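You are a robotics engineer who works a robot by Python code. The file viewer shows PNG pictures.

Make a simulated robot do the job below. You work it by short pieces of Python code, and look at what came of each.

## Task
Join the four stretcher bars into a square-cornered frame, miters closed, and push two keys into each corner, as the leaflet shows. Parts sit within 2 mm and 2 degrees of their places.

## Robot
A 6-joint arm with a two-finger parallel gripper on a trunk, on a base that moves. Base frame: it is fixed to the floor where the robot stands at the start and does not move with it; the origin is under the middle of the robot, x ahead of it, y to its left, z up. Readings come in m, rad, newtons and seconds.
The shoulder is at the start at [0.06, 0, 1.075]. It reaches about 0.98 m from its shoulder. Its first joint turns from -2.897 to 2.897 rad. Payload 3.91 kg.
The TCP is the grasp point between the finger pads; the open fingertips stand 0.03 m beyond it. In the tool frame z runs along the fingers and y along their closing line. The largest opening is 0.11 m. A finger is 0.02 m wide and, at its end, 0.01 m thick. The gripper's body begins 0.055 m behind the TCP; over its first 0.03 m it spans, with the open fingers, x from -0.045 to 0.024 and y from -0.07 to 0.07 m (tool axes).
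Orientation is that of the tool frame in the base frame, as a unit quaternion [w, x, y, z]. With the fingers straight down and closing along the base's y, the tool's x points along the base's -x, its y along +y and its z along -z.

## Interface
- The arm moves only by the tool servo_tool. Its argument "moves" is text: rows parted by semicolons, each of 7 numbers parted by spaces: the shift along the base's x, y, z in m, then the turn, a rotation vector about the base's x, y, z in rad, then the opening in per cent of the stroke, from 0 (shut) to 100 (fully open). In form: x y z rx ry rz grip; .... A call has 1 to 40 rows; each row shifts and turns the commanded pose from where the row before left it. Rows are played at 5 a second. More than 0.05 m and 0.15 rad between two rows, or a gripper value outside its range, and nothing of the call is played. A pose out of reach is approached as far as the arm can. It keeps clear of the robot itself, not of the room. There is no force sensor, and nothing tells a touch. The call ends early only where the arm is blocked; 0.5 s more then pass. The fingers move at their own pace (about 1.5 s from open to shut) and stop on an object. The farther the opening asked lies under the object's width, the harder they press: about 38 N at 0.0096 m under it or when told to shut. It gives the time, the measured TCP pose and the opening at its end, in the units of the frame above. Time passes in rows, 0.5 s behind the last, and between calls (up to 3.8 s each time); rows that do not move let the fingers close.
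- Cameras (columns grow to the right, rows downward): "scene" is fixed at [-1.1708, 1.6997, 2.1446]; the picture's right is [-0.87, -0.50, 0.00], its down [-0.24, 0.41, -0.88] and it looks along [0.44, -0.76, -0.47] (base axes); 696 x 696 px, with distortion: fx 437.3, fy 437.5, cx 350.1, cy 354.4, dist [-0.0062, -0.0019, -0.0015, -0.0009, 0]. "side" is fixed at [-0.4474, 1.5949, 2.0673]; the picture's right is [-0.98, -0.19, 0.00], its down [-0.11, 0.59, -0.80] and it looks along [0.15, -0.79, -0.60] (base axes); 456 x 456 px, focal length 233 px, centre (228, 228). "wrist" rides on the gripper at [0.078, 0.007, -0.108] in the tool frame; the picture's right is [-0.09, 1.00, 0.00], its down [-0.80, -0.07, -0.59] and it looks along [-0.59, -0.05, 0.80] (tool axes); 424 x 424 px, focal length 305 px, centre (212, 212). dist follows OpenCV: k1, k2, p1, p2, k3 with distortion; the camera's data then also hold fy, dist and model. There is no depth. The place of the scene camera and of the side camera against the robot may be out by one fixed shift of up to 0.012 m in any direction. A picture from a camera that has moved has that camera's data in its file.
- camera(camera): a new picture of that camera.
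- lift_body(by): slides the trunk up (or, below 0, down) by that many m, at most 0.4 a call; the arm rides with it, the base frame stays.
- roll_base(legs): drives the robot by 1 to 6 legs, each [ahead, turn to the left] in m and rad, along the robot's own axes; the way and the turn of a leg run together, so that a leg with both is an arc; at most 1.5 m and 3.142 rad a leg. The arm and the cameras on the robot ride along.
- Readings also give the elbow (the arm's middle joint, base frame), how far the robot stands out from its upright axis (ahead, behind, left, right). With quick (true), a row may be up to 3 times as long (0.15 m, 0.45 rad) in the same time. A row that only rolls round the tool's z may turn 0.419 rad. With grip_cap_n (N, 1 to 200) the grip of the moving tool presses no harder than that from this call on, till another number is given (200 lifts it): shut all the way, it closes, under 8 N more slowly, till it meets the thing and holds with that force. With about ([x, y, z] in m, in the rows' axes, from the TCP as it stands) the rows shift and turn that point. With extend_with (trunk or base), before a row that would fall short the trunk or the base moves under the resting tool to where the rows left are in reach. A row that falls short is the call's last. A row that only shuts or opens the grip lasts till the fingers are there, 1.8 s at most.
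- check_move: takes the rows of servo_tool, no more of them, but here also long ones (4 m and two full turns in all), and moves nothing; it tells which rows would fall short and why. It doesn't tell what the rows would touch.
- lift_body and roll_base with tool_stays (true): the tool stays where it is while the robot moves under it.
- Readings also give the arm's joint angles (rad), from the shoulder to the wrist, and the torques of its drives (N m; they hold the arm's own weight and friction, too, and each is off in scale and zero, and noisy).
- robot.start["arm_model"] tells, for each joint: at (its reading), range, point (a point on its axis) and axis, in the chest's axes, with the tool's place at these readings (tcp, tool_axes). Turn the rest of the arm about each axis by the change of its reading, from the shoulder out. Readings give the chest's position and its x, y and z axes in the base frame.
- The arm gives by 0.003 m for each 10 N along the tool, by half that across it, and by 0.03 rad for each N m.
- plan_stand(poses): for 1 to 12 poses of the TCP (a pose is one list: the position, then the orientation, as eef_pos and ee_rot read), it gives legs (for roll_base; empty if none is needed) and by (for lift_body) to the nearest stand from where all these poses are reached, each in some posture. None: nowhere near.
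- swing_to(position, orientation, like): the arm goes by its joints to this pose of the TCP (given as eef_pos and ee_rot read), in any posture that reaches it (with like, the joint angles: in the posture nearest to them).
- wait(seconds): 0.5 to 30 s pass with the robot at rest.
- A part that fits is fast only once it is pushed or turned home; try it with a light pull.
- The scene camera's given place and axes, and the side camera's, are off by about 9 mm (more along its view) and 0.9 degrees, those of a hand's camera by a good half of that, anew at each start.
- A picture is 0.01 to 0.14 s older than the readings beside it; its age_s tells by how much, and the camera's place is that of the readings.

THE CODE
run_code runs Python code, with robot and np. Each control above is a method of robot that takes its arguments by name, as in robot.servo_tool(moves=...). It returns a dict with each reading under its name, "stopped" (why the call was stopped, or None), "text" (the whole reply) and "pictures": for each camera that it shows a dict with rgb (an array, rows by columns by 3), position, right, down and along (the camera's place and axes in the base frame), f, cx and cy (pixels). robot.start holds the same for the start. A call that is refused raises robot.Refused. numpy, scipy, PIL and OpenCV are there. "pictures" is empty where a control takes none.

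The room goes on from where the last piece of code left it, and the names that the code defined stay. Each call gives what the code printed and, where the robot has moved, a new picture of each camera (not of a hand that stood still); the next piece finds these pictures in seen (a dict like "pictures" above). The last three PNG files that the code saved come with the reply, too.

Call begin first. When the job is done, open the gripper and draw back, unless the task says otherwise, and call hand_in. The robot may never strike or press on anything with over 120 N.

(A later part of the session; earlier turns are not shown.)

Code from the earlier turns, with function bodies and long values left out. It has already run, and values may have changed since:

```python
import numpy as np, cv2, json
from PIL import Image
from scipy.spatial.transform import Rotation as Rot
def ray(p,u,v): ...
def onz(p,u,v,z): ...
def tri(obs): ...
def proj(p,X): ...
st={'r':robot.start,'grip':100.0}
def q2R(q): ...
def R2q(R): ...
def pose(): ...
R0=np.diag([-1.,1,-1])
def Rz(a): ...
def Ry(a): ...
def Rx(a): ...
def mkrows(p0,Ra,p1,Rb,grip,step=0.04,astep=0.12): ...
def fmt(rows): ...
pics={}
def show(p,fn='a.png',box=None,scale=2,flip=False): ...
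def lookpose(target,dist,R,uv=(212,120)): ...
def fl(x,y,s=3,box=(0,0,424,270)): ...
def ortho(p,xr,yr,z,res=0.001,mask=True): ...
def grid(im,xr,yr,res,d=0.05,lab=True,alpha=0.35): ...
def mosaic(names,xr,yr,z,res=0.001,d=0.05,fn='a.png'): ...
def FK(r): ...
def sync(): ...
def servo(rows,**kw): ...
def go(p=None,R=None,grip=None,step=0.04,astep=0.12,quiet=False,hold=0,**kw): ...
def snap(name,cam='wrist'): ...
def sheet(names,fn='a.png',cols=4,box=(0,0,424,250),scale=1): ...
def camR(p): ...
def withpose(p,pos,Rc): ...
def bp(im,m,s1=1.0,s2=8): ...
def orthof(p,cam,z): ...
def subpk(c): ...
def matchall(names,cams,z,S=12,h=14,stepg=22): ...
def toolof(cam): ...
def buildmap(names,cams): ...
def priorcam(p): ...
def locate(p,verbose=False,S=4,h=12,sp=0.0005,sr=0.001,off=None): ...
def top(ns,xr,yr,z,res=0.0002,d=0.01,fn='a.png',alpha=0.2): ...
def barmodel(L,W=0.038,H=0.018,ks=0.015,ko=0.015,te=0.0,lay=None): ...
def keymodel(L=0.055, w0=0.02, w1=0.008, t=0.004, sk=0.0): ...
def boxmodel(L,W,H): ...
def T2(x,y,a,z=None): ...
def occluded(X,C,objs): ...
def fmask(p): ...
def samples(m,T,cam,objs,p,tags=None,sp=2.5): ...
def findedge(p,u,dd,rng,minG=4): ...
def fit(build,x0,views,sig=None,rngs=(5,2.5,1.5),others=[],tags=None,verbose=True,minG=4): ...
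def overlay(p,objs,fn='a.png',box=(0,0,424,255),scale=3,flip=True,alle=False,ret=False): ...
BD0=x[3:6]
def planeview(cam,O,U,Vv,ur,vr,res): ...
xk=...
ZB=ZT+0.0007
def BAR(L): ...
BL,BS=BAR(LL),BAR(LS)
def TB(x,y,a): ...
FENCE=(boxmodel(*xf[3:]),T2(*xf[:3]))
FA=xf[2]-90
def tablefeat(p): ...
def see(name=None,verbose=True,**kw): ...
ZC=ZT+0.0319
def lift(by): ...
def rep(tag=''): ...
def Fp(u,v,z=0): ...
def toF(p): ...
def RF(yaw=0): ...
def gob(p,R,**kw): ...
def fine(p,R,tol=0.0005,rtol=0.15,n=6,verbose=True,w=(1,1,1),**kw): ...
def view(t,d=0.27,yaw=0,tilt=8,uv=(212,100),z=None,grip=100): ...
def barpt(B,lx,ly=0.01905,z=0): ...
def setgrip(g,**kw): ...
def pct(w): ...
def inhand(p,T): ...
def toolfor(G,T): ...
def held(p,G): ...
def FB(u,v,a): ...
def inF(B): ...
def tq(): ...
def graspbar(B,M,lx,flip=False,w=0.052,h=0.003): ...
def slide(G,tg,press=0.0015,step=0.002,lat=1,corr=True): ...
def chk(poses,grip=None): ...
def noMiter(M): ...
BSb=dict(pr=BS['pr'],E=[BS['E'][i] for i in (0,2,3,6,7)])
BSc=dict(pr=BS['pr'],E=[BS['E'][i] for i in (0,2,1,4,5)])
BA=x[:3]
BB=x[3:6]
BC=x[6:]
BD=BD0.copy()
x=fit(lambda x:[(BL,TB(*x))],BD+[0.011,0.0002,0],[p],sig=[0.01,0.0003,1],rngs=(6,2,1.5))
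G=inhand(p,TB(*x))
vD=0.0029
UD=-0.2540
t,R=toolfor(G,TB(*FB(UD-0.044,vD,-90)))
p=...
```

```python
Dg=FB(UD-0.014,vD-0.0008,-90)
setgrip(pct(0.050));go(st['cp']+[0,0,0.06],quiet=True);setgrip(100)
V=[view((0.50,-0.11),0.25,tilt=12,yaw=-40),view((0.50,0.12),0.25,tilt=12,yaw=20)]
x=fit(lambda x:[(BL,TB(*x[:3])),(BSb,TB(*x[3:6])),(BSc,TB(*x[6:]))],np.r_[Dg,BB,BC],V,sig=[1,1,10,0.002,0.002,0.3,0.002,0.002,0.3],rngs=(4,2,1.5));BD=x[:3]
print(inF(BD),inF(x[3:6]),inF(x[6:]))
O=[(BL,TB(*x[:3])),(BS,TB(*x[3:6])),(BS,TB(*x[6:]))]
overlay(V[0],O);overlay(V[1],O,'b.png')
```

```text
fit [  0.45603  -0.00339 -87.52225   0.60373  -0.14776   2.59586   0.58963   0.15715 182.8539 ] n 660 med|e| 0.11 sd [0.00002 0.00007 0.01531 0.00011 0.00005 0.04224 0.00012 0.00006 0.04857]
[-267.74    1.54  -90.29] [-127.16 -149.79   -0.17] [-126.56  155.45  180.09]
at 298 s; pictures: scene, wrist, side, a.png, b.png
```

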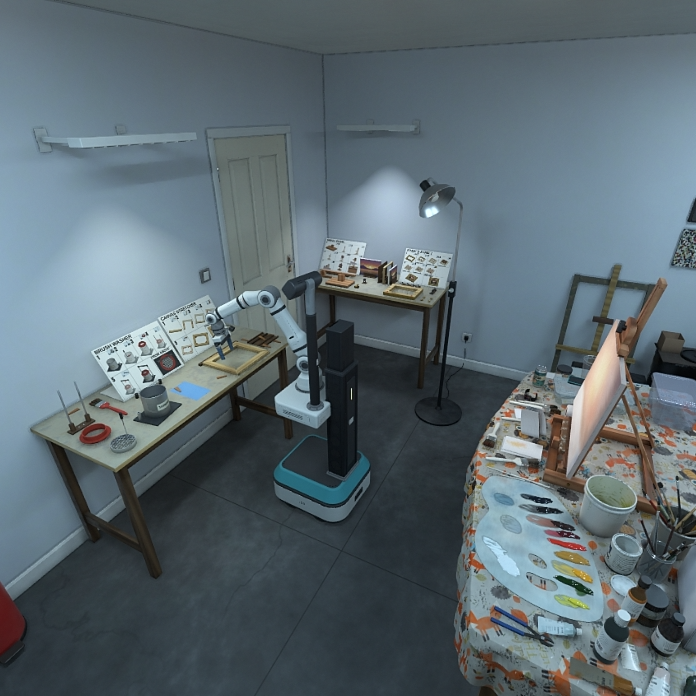

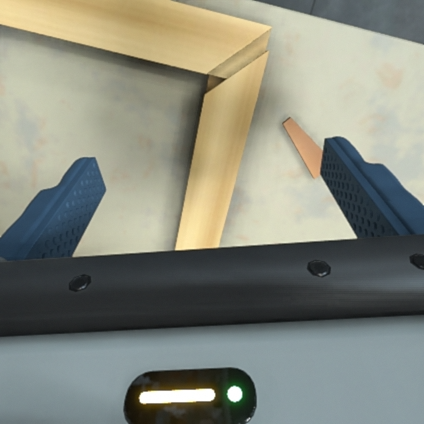

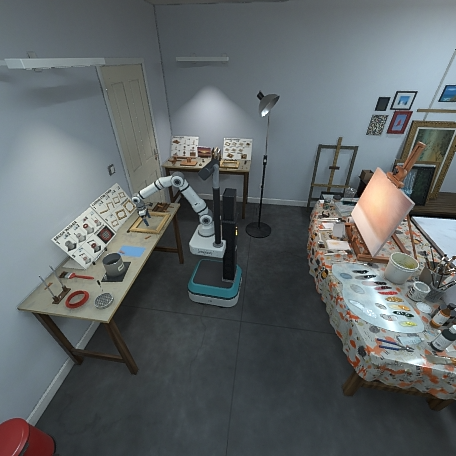

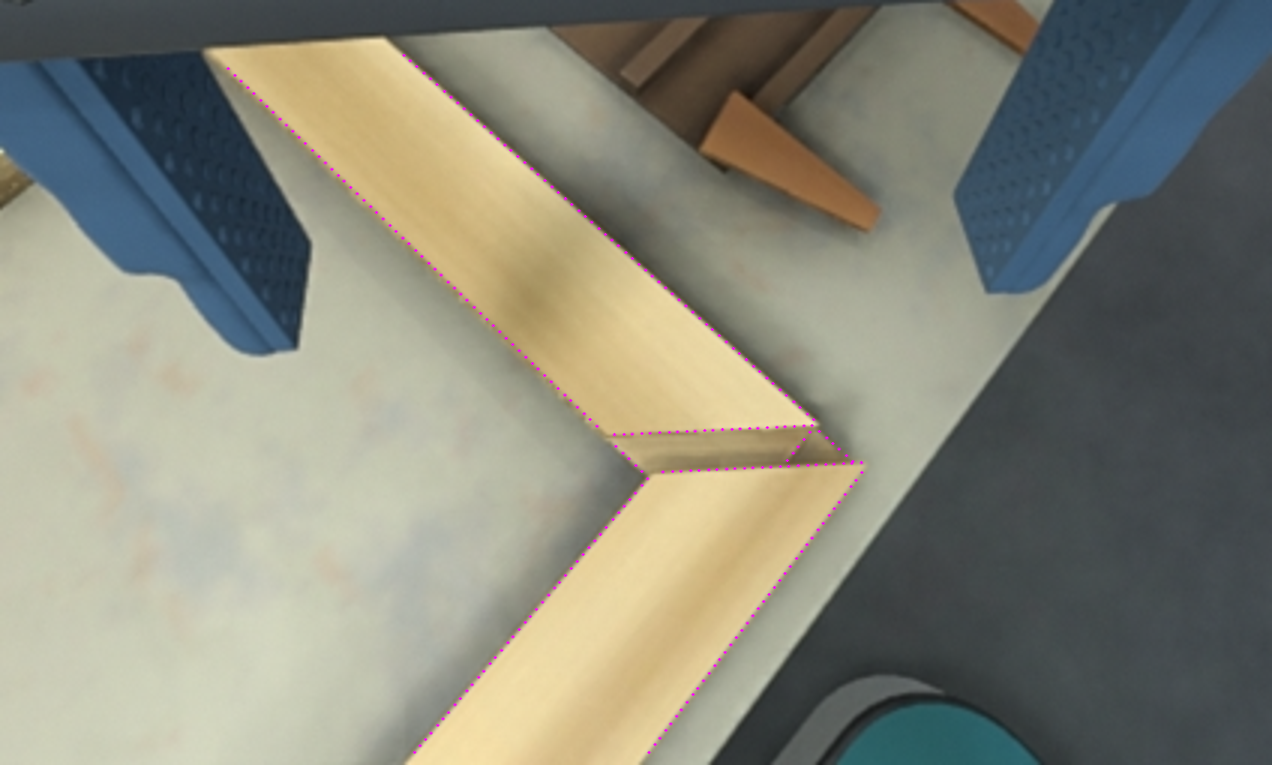

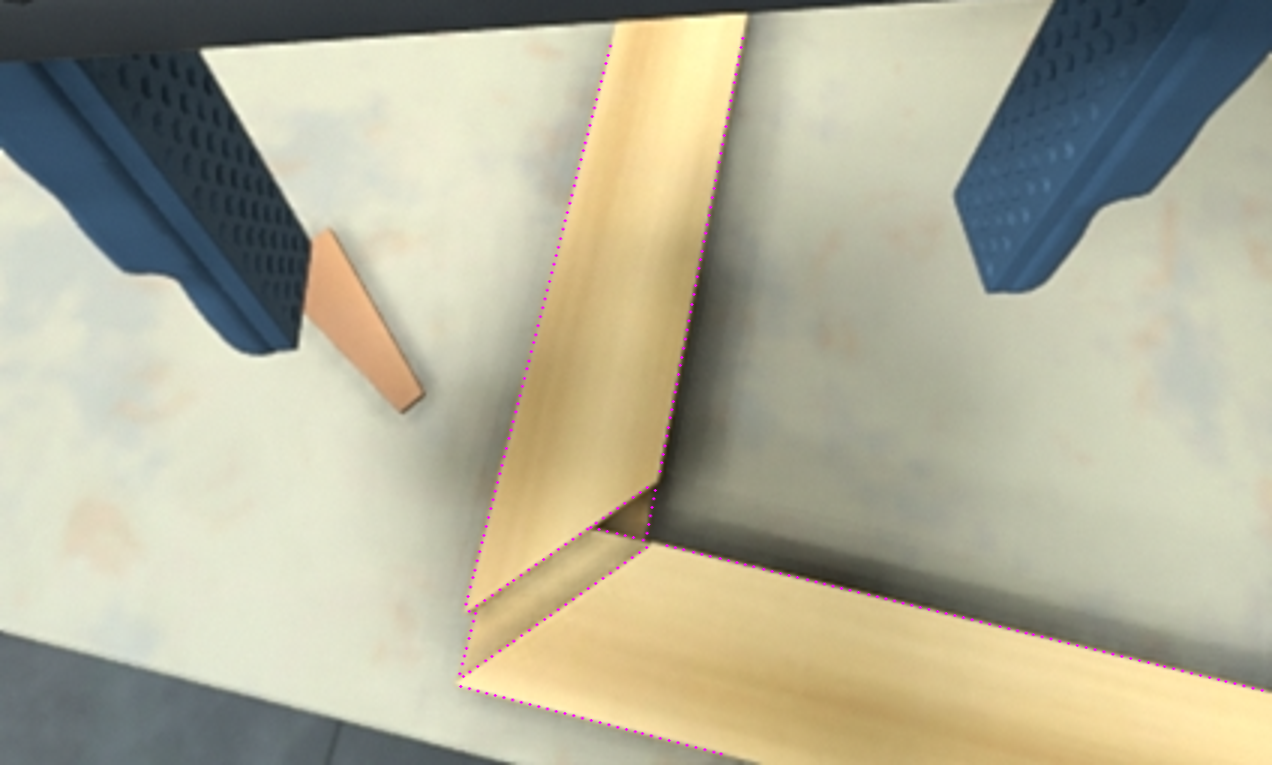

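```python
G=graspbar(BD,BL,0)
for gap in (0.010,0.005,0.003):
    p,e=slide(G,FB(UD-gap,vD,-90),press=0.001)
    st['bias']=st['bias']+Rz(FA)@[e[0]*0.5,0,0]
for i in range(6):
    p,e=slide(G,FB(UD-0.0015,vD,-90),press=0.001)
    x=fit(lambda x:[(BL,TB(*x))],FB(UD-0.0015,vD,-90),[p],sig=[0.002,0.0003,1],rngs=(4,2,1.5),verbose=False);print('  D',inF(x))
    if abs(e[1])<0.0003 and abs(inF(x)[2]+90)<0.25: break
Dg=x
setgrip(pct(0.050));go(st['cp']+[0,0,0.06],quiet=True);setgrip(100)
V=[view((0.50,-0.11),0.25,tilt=12,yaw=-40),view((0.50,0.12),0.25,tilt=12,yaw=20)]
x=fit(lambda x:[(BL,TB(*x[:3])),(BSb,TB(*x[3:6])),(BSc,TB(*x[6:]))],np.r_[Dg,BB,BC],V,sig=[1,1,10,0.002,0.002,0.3,0.002,0.002,0.3],rngs=(3,1.5,1));BD=x[:3]
print(inF(BD),inF(x[3:6]),inF(x[6:]))
sheet([v['name'] for v in V],cols=2,box=(110,10,310,200),scale=3.6)
```

```text
fine 4 err mm [-0.24  0.91  0.59] deg [0.24 0.13 0.1 ] n 23 bias [-0.5 -2.4 -1.7] open 0.052
fine 6 err mm [-0.72  0.33  0.11] deg [-0.07  0.2  -0.25] n 13 bias [-0.8 -1.1 -1.7] open 0.052
open 0.0377
fit [  0.45519  -0.00343 -87.47285] n 144 med|e| 0.23 sd [0.00004 0.0005  0.04318]
moved by [-0.84  0.    0.05]
goal [-264.     2.9  -90. ] err [-0.59 -0.01  0.02] rot [-0.22  0.04 -0.32] n 19 tq [ -0.15 -16.66  -6.63   0.04  -0.12  -0.04]
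goal [-259.     2.9  -90. ] err [-0.48 -0.43  0.07] rot [-0.07  0.01  0.22] n 18 tq [  0.1  -16.54  -7.07   0.17   0.03  -0.08]
goal [-257.     2.9  -90. ] err [-0.36 -0.78 -0.02] rot [-0.11  0.05  0.23] n 15 tq [  0.5  -17.11  -6.65   0.12  -0.05   0.02]
goal [-255.5    2.9  -90. ] err [ 0.22 -0.78 -0.05] rot [-0.07  0.03 -0.22] n 17 tq [  0.25 -17.76  -6.82   0.17  -0.01  -0.13]
  D [-255.28    2.89  -90.39]
goal [-255.5    2.9  -90. ] err [-0.8  -0.02 -0.18] rot [-0.09 -0.05  0.09] n 17 tq [ -0.08 -16.4   -5.49  -0.22   0.09   0.01]
  D [-256.25    2.94  -90.12]
fit [  0.46728  -0.00133 -87.32942   0.60344  -0.14776   2.62548   0.5893    0.15717 182.87001] n 667 med|e| 0.10 sd [0.00002 0.00008 0.01556 0.00012 0.00005 0.04346 0.0001  0.00006 0.0496 ]
[-256.4     3.06  -90.09] [-127.46 -149.77   -0.14] [-126.89  155.49  180.11]
at 320 s; pictures: scene, wrist, side, a.png
```

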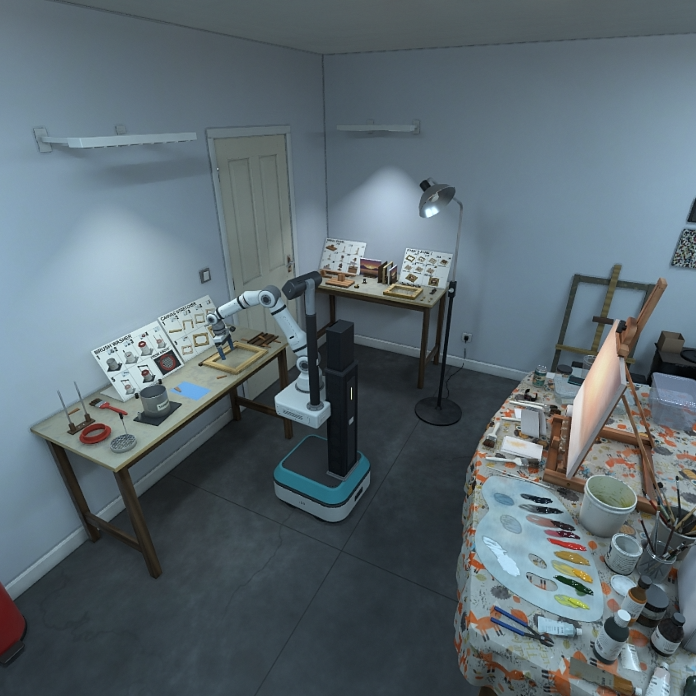

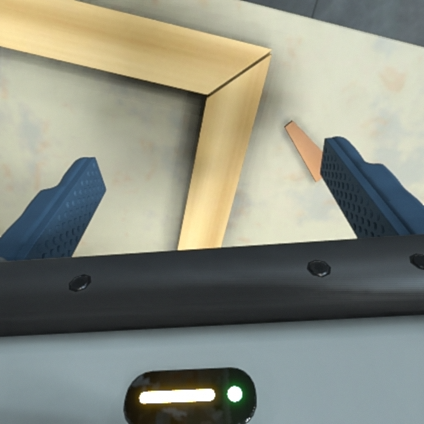

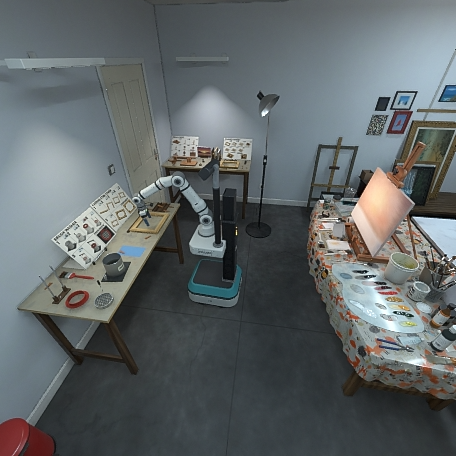

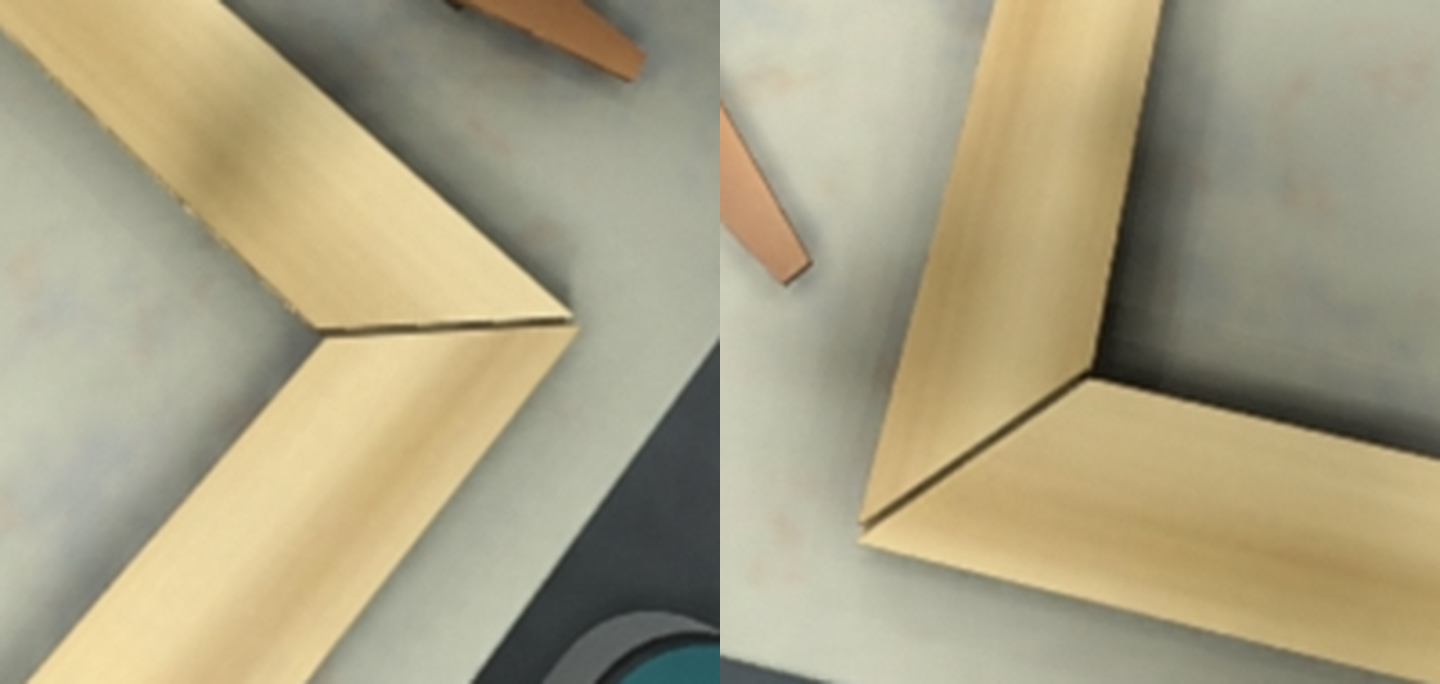

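```python
R=RF(-90)
go([0.52,0.05,0.95],Rz(-40)@R0,quiet=True,grip=0)
gob(Fp(-0.273,vD,ZC+0.05),R,grip=0)
p=fine(Fp(-0.273,vD,ZC+0.03),R,tol=0.001,rtol=0.3,n=3)
p=fine(Fp(-0.271,vD,ZC+0.004),R,tol=0.001,rtol=0.3,n=3,step=0.006)
u=-0.268
for i in range(14):
    gob(Fp(u,vD,ZC+0.004),R,hold=1);p=see(verbose=False)
    x=fit(lambda x:[(BL,TB(*x))],BD,[p],sig=[0.003,0.0002,1],rngs=(4,2,1.5),verbose=False)
    print('cmd %.1f tool'%(u*1000),(toF(p['t'])[:2]*1000).round(2),'D',inF(x),'n',p['nm'],tq())
    BD=x
    if inF(x)[0]>-254.35 or u>-0.262: break
    u+=0.0005
gob(Fp(-0.272,vD,ZC+0.004),R,step=0.004);gob(Fp(-0.272,vD,ZC+0.06),R);setgrip(100)
def framecheck(fn='a.png'):
    global BA,BB,BC,BD,VF
    VF=[view((0.50,-0.12),0.23,tilt=14,yaw=0),view((0.50,0.13),0.23,tilt=14,yaw=0),view((0.69,0.13),0.23,tilt=14),view((0.70,-0.12),0.23,tilt=14)]
    return framefit(VF,fn)
def longonly(M): return dict(pr=M['pr'],E=[M['E'][0],M['E'][2]])
BLl,BSl=longonly(BL),longonly(BS)
def framefit(V,fn='a.png'):
    global BA,BB,BC,BD
    x=fit(lambda x:[(BLl,TB(*x[:3])),(BSl,TB(*x[3:6])),(BSl,TB(*x[6:9])),(BLl,TB(*x[9:]))],np.r_[BA,BB,BC,BD],V,sig=[0.003,0.0001,1,0.0001,0.003,1,0.0001,0.003,1,0.003,0.0001,1],others=[FENCE]+KOBJ(),rngs=(4,2,1.2),verbose=False)
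    BA,BB,BC,BD=x[:3],x[3:6],x[6:9],x[9:]
    print('A',inF(BA),'B',inF(BB),'C',inF(BC),'D',inF(BD),'size',(inF(BA)-inF(BD))[0].round(2),(inF(BC)-inF(BB))[1].round(2))
    ims=[]
    for p,(u,v) in zip([V[2],V[3],V[1],V[0]],[(-0.04,0.115),(-0.04,-0.11),(-0.214,0.115),(-0.214,-0.11)]):
        ims.append(planeview(p['cam'],Fp(u,v,ZB+0.019),Rz(FA)@[0,-1,0],Rz(FA)@[1,0,0],(-0.055,0.055),(-0.05,0.05),0.00018))
    Image.fromarray(np.vstack([np.hstack(ims[:2]),np.hstack(ims[2:])])).save(fn)
KEYS={}
def KOBJ(): return [(KM,T) for T in KEYS.values()]
framecheck()
```

```text
fine 2 err mm [ 0.35  0.47 -0.34] deg [-0.07 -0.23  0.18] n 23 bias [-1.9 -1.1 -2.7] open 0.0002
fine 1 err mm [ 0.69 -0.37 -0.46] deg [ 0.01  0.22 -0.09] n 8 bias [-1.9 -1.1 -2.7] open 0.0002
cmd -268.0 tool [-267.5     1.61] D [-256.61    3.07  -90.22] n 9 [  0.23 -15.76  -6.52   0.01   0.08  -0.01]
cmd -267.5 tool [-267.53    1.59] D [-256.56    3.06  -90.21] n 9 [ -0.1  -16.53  -6.44  -0.03   0.     0.03]
cmd -267.0 tool [-266.04    2.38] D [-256.63    3.07  -90.17] n 11 [  0.28 -16.51  -6.45   0.03  -0.06  -0.02]
cmd -266.5 tool [-266.05    2.3 ] D [-256.56    3.06  -90.15] n 11 [ -0.03 -16.39  -6.51  -0.04   0.02   0.03]
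cmd -266.0 tool [-266.06    2.27] D [-256.61    3.07  -90.17] n 11 [  0.09 -16.13  -6.41  -0.01  -0.01   0.03]
cmd -265.5 tool [-264.54    1.83] D [-255.6     3.02  -90.24] n 11 [  0.03 -15.57  -6.49  -0.01  -0.07   0.01]
cmd -265.0 tool [-264.58    1.83] D [-255.6     3.02  -90.21] n 11 [ -0.01 -16.02  -6.35  -0.02   0.01   0.02]
cmd -264.5 tool [-264.67    1.91] D [-255.65    3.02  -90.22] n 11 [ -0.08 -16.31  -6.58  -0.02   0.01   0.02]
cmd -264.0 tool [-263.63    2.43] D [-254.74    2.98  -90.34] n 12 [ -0.25 -15.86  -6.64  -0.02  -0.02   0.07]
cmd -263.5 tool [-263.59    2.46] D [-254.68    2.97  -90.35] n 11 [ -0.13 -16.21  -6.61  -0.01  -0.03   0.  ]
cmd -263.0 tool [-263.11    1.4 ] D [-254.24    2.95  -90.31] n 11 [  0.26 -15.68  -6.8   -0.01  -0.09   0.01]
A [-0.35  2.29 89.94] B [-127.25 -149.73   -0.11] C [-126.84  155.45  180.09] D [-253.98    2.94  -90.15] size 253.63 305.18
at 345 s; pictures: scene, wrist, side, a.png
```

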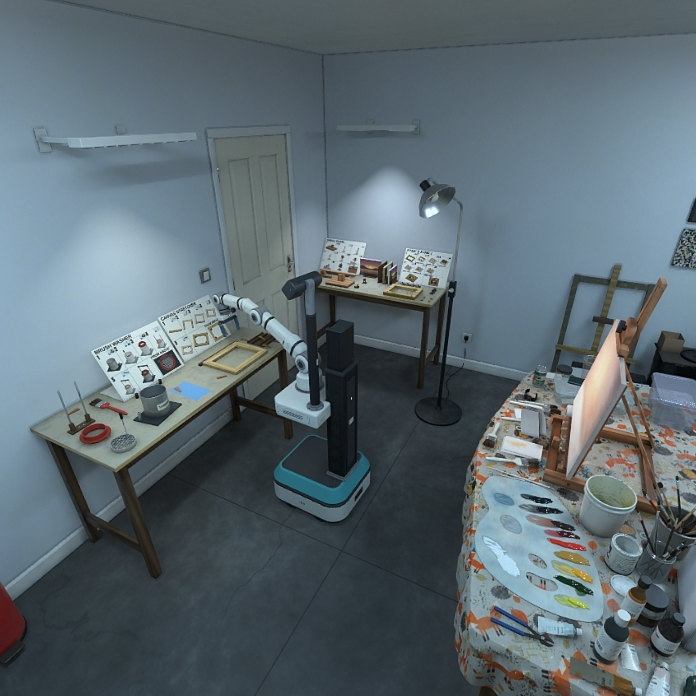

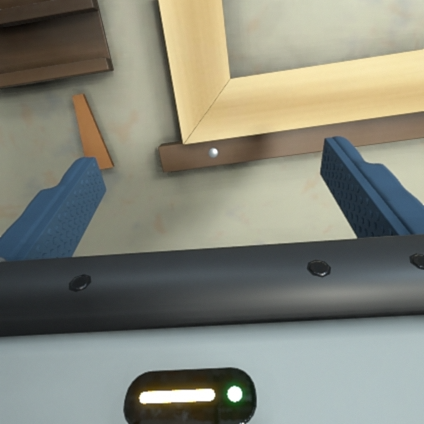

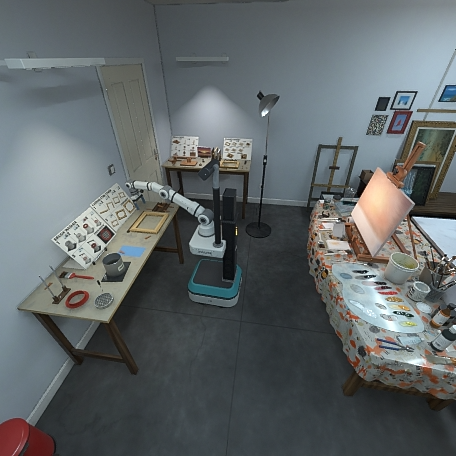

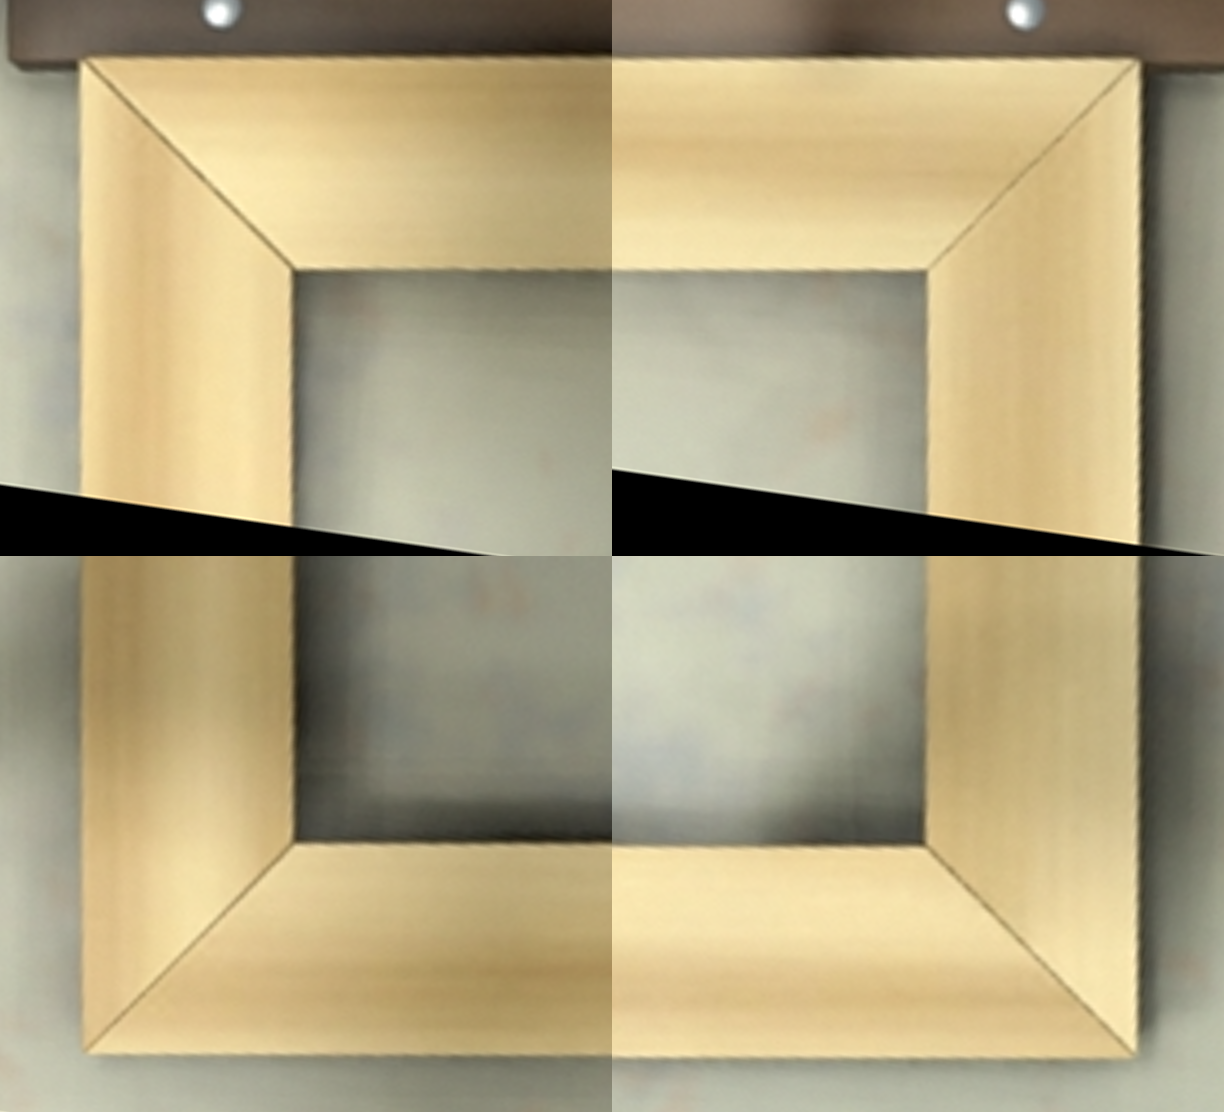

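```python
src=np.float32([fl(x,y,3,(0,0,424,260)) for x,y in [(362,278),(849,235),(928,683),(367,761)]])
S=5
dst=np.float32([(0,0),(304.8,0),(304.8,254),(0,254)])*S+20
im=cv2.warpPerspective(pics['lc0']['rgb'],cv2.getPerspectiveTransform(src,dst),(int(304.8*S+40),254*S+40),flags=cv2.INTER_CUBIC)
Image.fromarray(im).save('a.png')
V=[view((0.517,0.205),0.19,yaw=y,tilt=t,z=ZB,uv=(212,80)) for y,t in ((0,10),(60,-15),(120,10),(20,-25))]
xk=fit(lambda x:[(keymodel(*x[3:8]),T2(*x[:3]))],xk,V,rngs=(4,2,1))
overlay(V[1],[(keymodel(*xk[3:8]),T2(*xk[:3]))],'b.png',box=(130,10,300,150),scale=7,alle=True)
overlay(V[3],[],'c.png',box=(130,10,300,150),scale=7)
```

```text
fit [   0.53644    0.2293  -124.72343    0.05605    0.02098    0.00774    0.00474    0.00068] n 376 med|e| 0.17 sd [0.00006 0.00007 0.71504 0.00011 0.00008 0.00008 0.0001  0.00071]
at 357 s; pictures: scene, wrist, side, a.png, b.png, c.png
```

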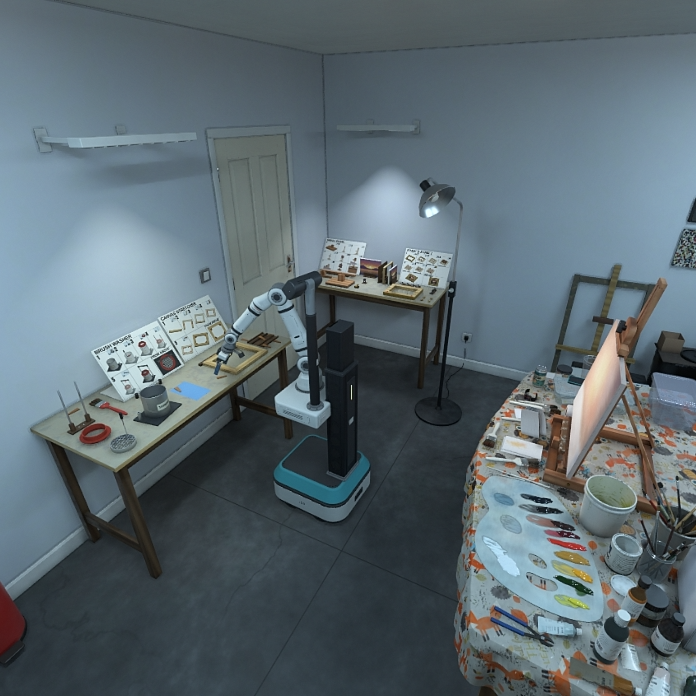

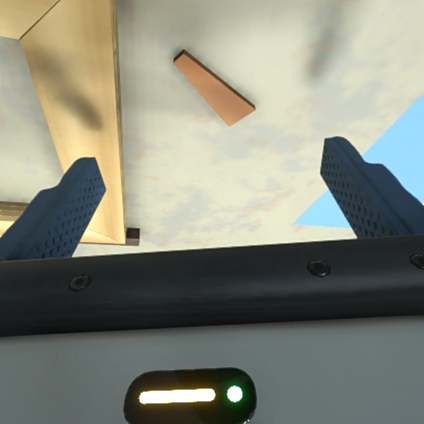

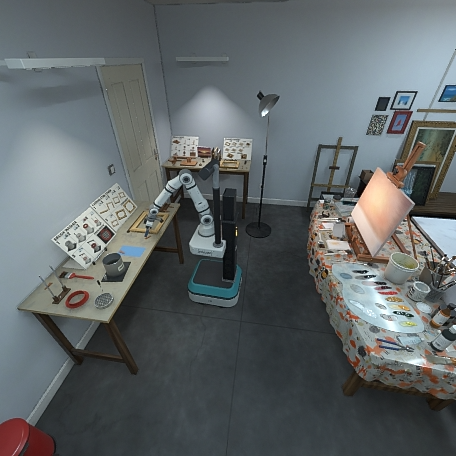

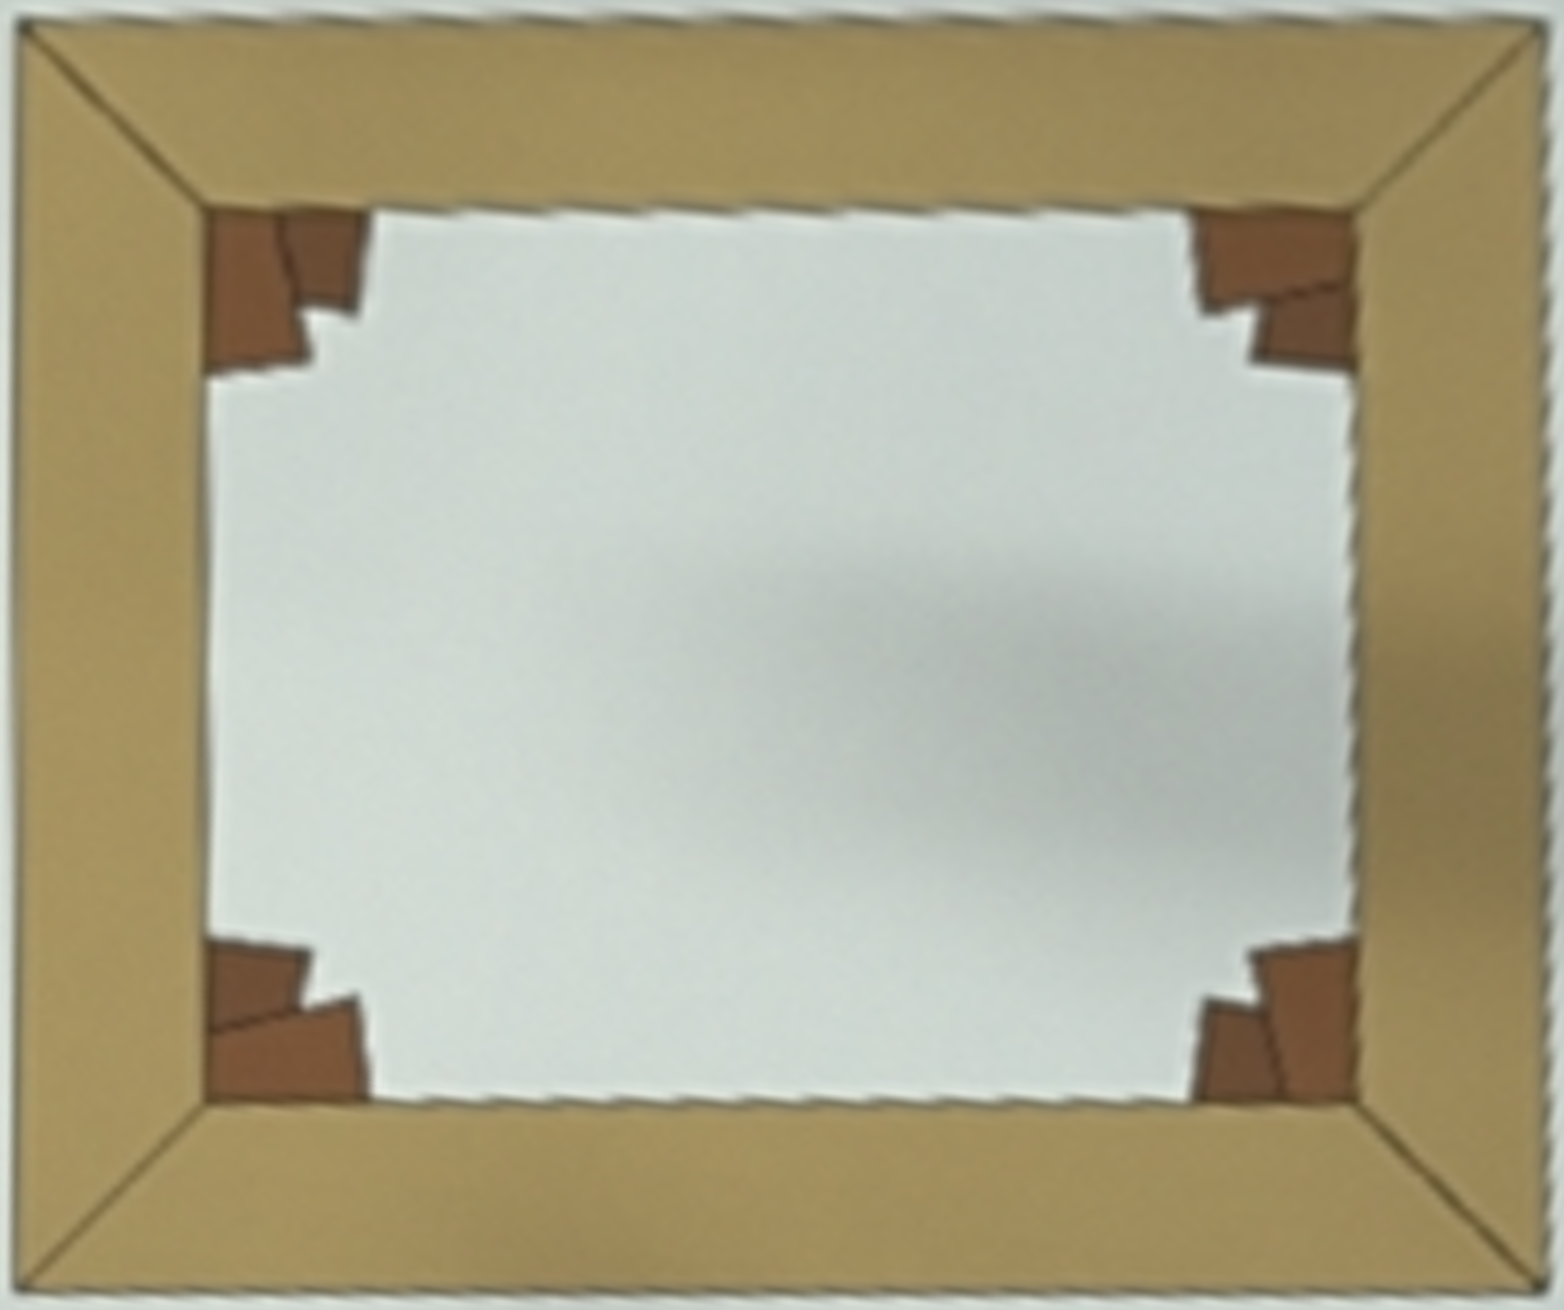

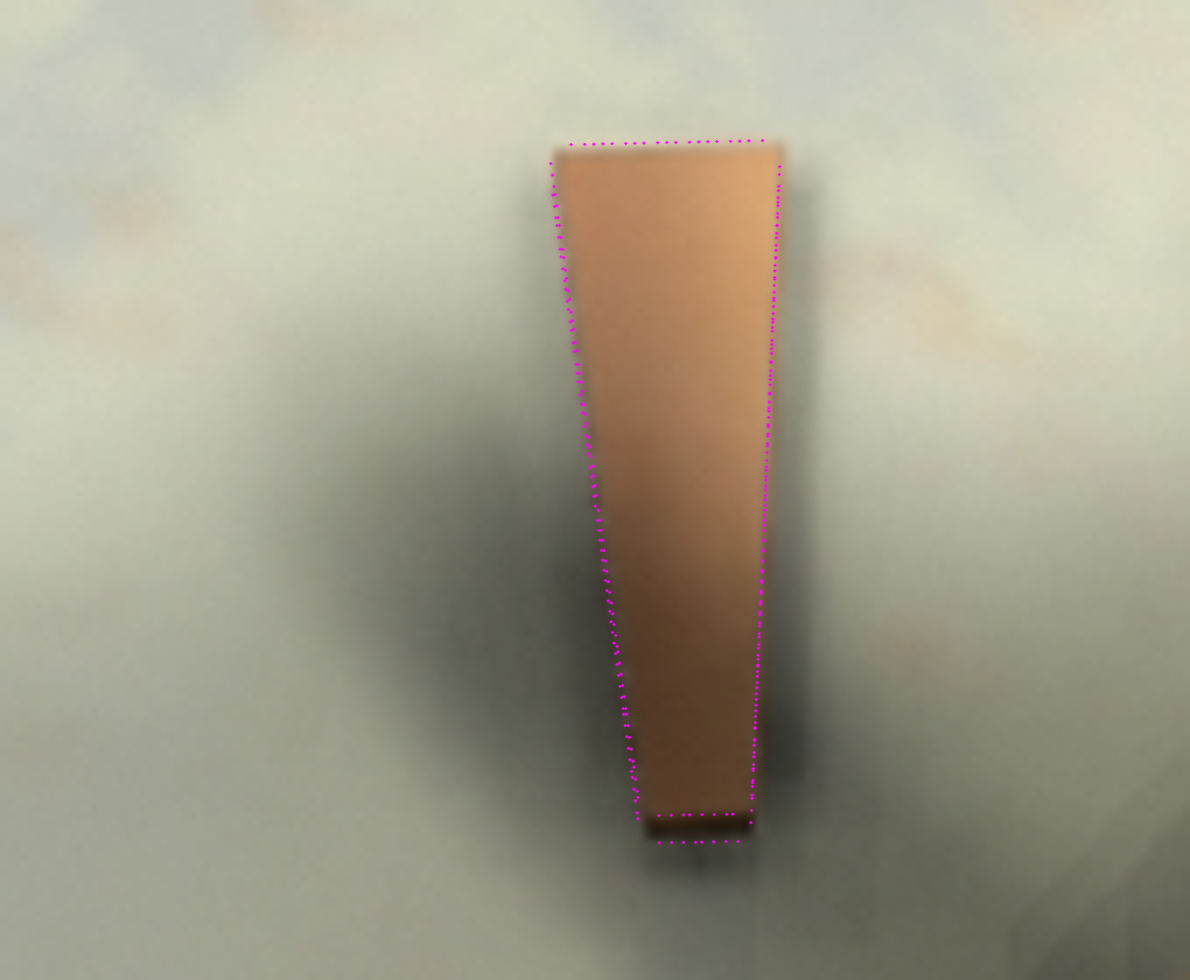

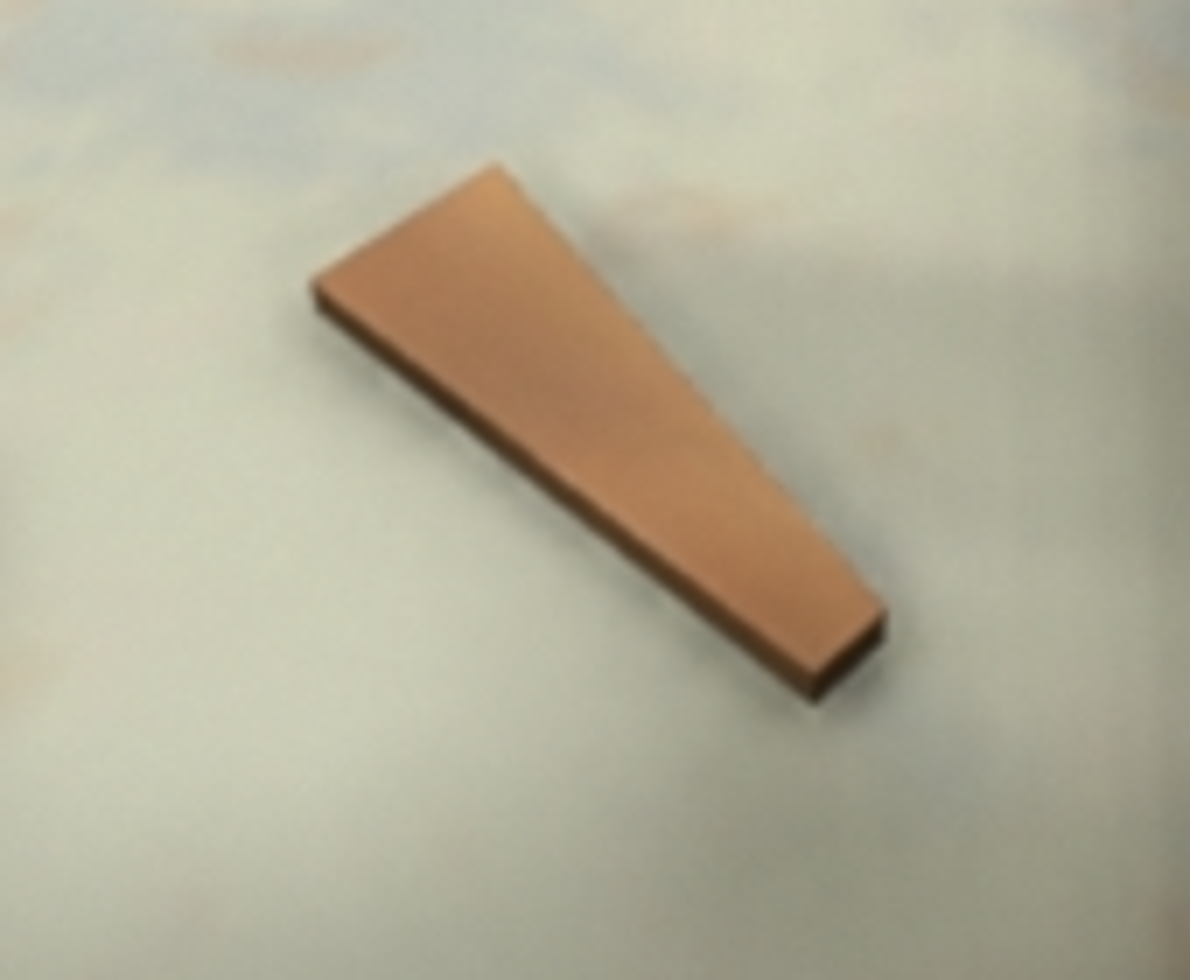

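```python
KL,KW0,KW1,KT=0.05605,0.021,0.00775,0.0040
KM=keymodel(KL,KW0,KW1,KT);BETA=np.degrees(np.arctan((KW0-KW1)/2/KL));KS=np.hypot(KL,(KW0-KW1)/2)
def d2(a): return np.array([np.cos(np.radians(a)),np.sin(np.radians(a)),0])
def innerline(B): return barpt(B,0,0.0381),d2(B[2])
def slot(name):
    # name: along-bar + slotted bar, e.g. 'CA'
    Bs=dict(A=BA,B=BB,C=BC,D=BD);(p1,d1),(p2,d2_)=innerline(Bs[name[0]]),innerline(Bs[name[1]])
    a=np.linalg.solve(np.c_[d1[:2],-d2_[:2]],(p2-p1)[:2]);O=p1+a[0]*d1
    es=-d1*np.sign(a[0]);ew=-d2_*np.sign(a[1]);sg=np.sign(np.cross(es,ew)[2]);ew=sg*np.cross([0,0,1],es)
    return dict(O=O,es=es,ew=ew,sg=sg,h=0.0119 if sg>0 else 0.00714,ang=np.degrees(np.arctan2(es[1],es[0])),name=name)
def keyT(S,D,wt,phi,z=None):
    f,b=np.radians(phi),np.radians(phi+BETA)
    s=-D+KS*np.cos(f)-KW0/2*np.sin(b);w=wt+KS*np.sin(f)+KW0/2*np.cos(b)
    return (Rz(S['ang']+180+S['sg']*(phi+BETA)),S['O']+s*S['es']+w*S['ew']+[0,0,ZB+S['h']-KT/2 if z is None else z])
def keystate(S,T):
    y=S['sg'];tip=T[0]@[KL,y*KW1/2,KT/2]+T[1];hd=T[0]@[0,y*KW0/2,KT/2]+T[1]
    tipc=T[0]@[KL,0,KT/2]+T[1];hc=T[0]@[0,0,KT/2]+T[1]
    f=lambda X:((X-S['O'])@S['es']*1000,(X-S['O'])@S['ew']*1000)
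    (st_,wt),(sh,wh)=f(tip),f(hd)
    return dict(D=-st_,wt=wt,sh=sh,wh=wh,phi=np.degrees(np.arctan2(wh-wt,sh-st_)),ztip=(tipc[2]-ZB-S['h'])*1000,zhead=(hc[2]-ZB-S['h'])*1000,pitch=np.degrees(np.arcsin(T[0][2,0])),roll=np.degrees(np.arcsin(T[0][2,1])))
def pr(d): return ' '.join('%s %.2f'%kv for kv in d.items())
for n in ('CA','BA','CD','BD','AC','AB','DC','DB'):
    S=slot(n);print(n,toF(S['O']),S['sg'],pr(keystate(S,keyT(S,0.012,0.001,14.5))))
def RT(yaw,tilt=25): return Rz(yaw)@Ry(-tilt)@R0
R=RT(FA+14.5)
go([0.56,0.12,0.97],RT(10,10),quiet=True,grip=pct(0.021))
gob([0.61,0.07,ZC+0.04],R)
fine(np.array([0.61,0.07,ZC+0.005]),R,tol=0.0008,rtol=0.2,n=4)
for i in range(10):
    go(st['cp']+[0,0,-0.001],quiet=True,hold=1);p=see(verbose=False)
    print('aim %.1f seen %.2f'%((st['cp'][2]+st['bias'][2]-ZC)*1000,(p['t'][2]-ZC)*1000),np.degrees(Rot.from_matrix(p['Rt']@R.T).as_rotvec()).round(2),p['nm'],tq())
    if p['t'][2]-st['cp'][2]-st['bias'][2]>0.002: break
show(p,box=(0,0,424,260),flip=True,scale=3)
go(st['cp']+[0,0,0.05],quiet=True);
```

```text
CA [-0.0383  0.1175  0.    ] 1.0 D 12.00 wt 1.00 sh 42.64 wh 15.13 phi 14.50 ztip 0.00 zhead 0.00 pitch 0.00 roll 0.00
BA [-0.0386 -0.1118  0.    ] -1.0 D 12.00 wt 1.00 sh 42.64 wh 15.13 phi 14.50 ztip 0.00 zhead 0.00 pitch -0.00 roll 0.00
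CD [-0.2156  0.1172  0.    ] -1.0 D 12.00 wt 1.00 sh 42.64 wh 15.13 phi 14.50 ztip 0.00 zhead 0.00 pitch 0.00 roll 0.00
BD [-0.2162 -0.1115  0.    ] 1.0 D 12.00 wt 1.00 sh 42.64 wh 15.13 phi 14.50 ztip 0.00 zhead 0.00 pitch 0.00 roll 0.00
AC [-0.0383  0.1175  0.    ] -1.0 D 12.00 wt 1.00 sh 42.64 wh 15.13 phi 14.50 ztip 0.00 zhead 0.00 pitch 0.00 roll 0.00
AB [-0.0386 -0.1118  0.    ] 1.0 D 12.00 wt 1.00 sh 42.64 wh 15.13 phi 14.50 ztip 0.00 zhead 0.00 pitch 0.00 roll 0.00
DC [-0.2156  0.1172  0.    ] 1.0 D 12.00 wt 1.00 sh 42.64 wh 15.13 phi 14.50 ztip 0.00 zhead 0.00 pitch 0.00 roll 0.00
DB [-0.2162 -0.1115  0.    ] -1.0 D 12.00 wt 1.00 sh 42.64 wh 15.13 phi 14.50 ztip 0.00 zhead 0.00 pitch 0.00 roll 0.00
fine 2 err mm [-0.7   0.69  0.57] deg [ 0.01  0.   -0.15] n 38 bias [-3.8 -3.8 -2.8] open 0.0214
aim 4.0 seen 4.30 [-0.02 -0.02 -0.24] 36 [  0.15 -20.38  -7.17   0.11  -0.41  -0.04]
aim 3.0 seen 3.08 [ 0.05  0.07 -0.23] 33 [ -0.04 -20.63  -7.01   0.13  -0.4   -0.03]
aim 2.0 seen 2.82 [ 0.    0.03 -0.18] 30 [ -0.33 -20.49  -7.49  -0.02  -0.3    0.04]
aim 1.0 seen 2.84 [ 0.02  0.03 -0.17] 30 [  0.07 -20.75  -7.32   0.06  -0.33  -0.01]
aim 0.0 seen 1.10 [ 0.05  0.07 -0.19] 28 [  0.17 -21.09  -6.77   0.13  -0.32  -0.04]
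aim -1.0 seen 1.14 [ 0.05 -0.   -0.16] 29 [  0.12 -19.54  -6.05  -0.08  -0.14   0.09]
at 365 s; pictures: scene, wrist, side, a.png
```

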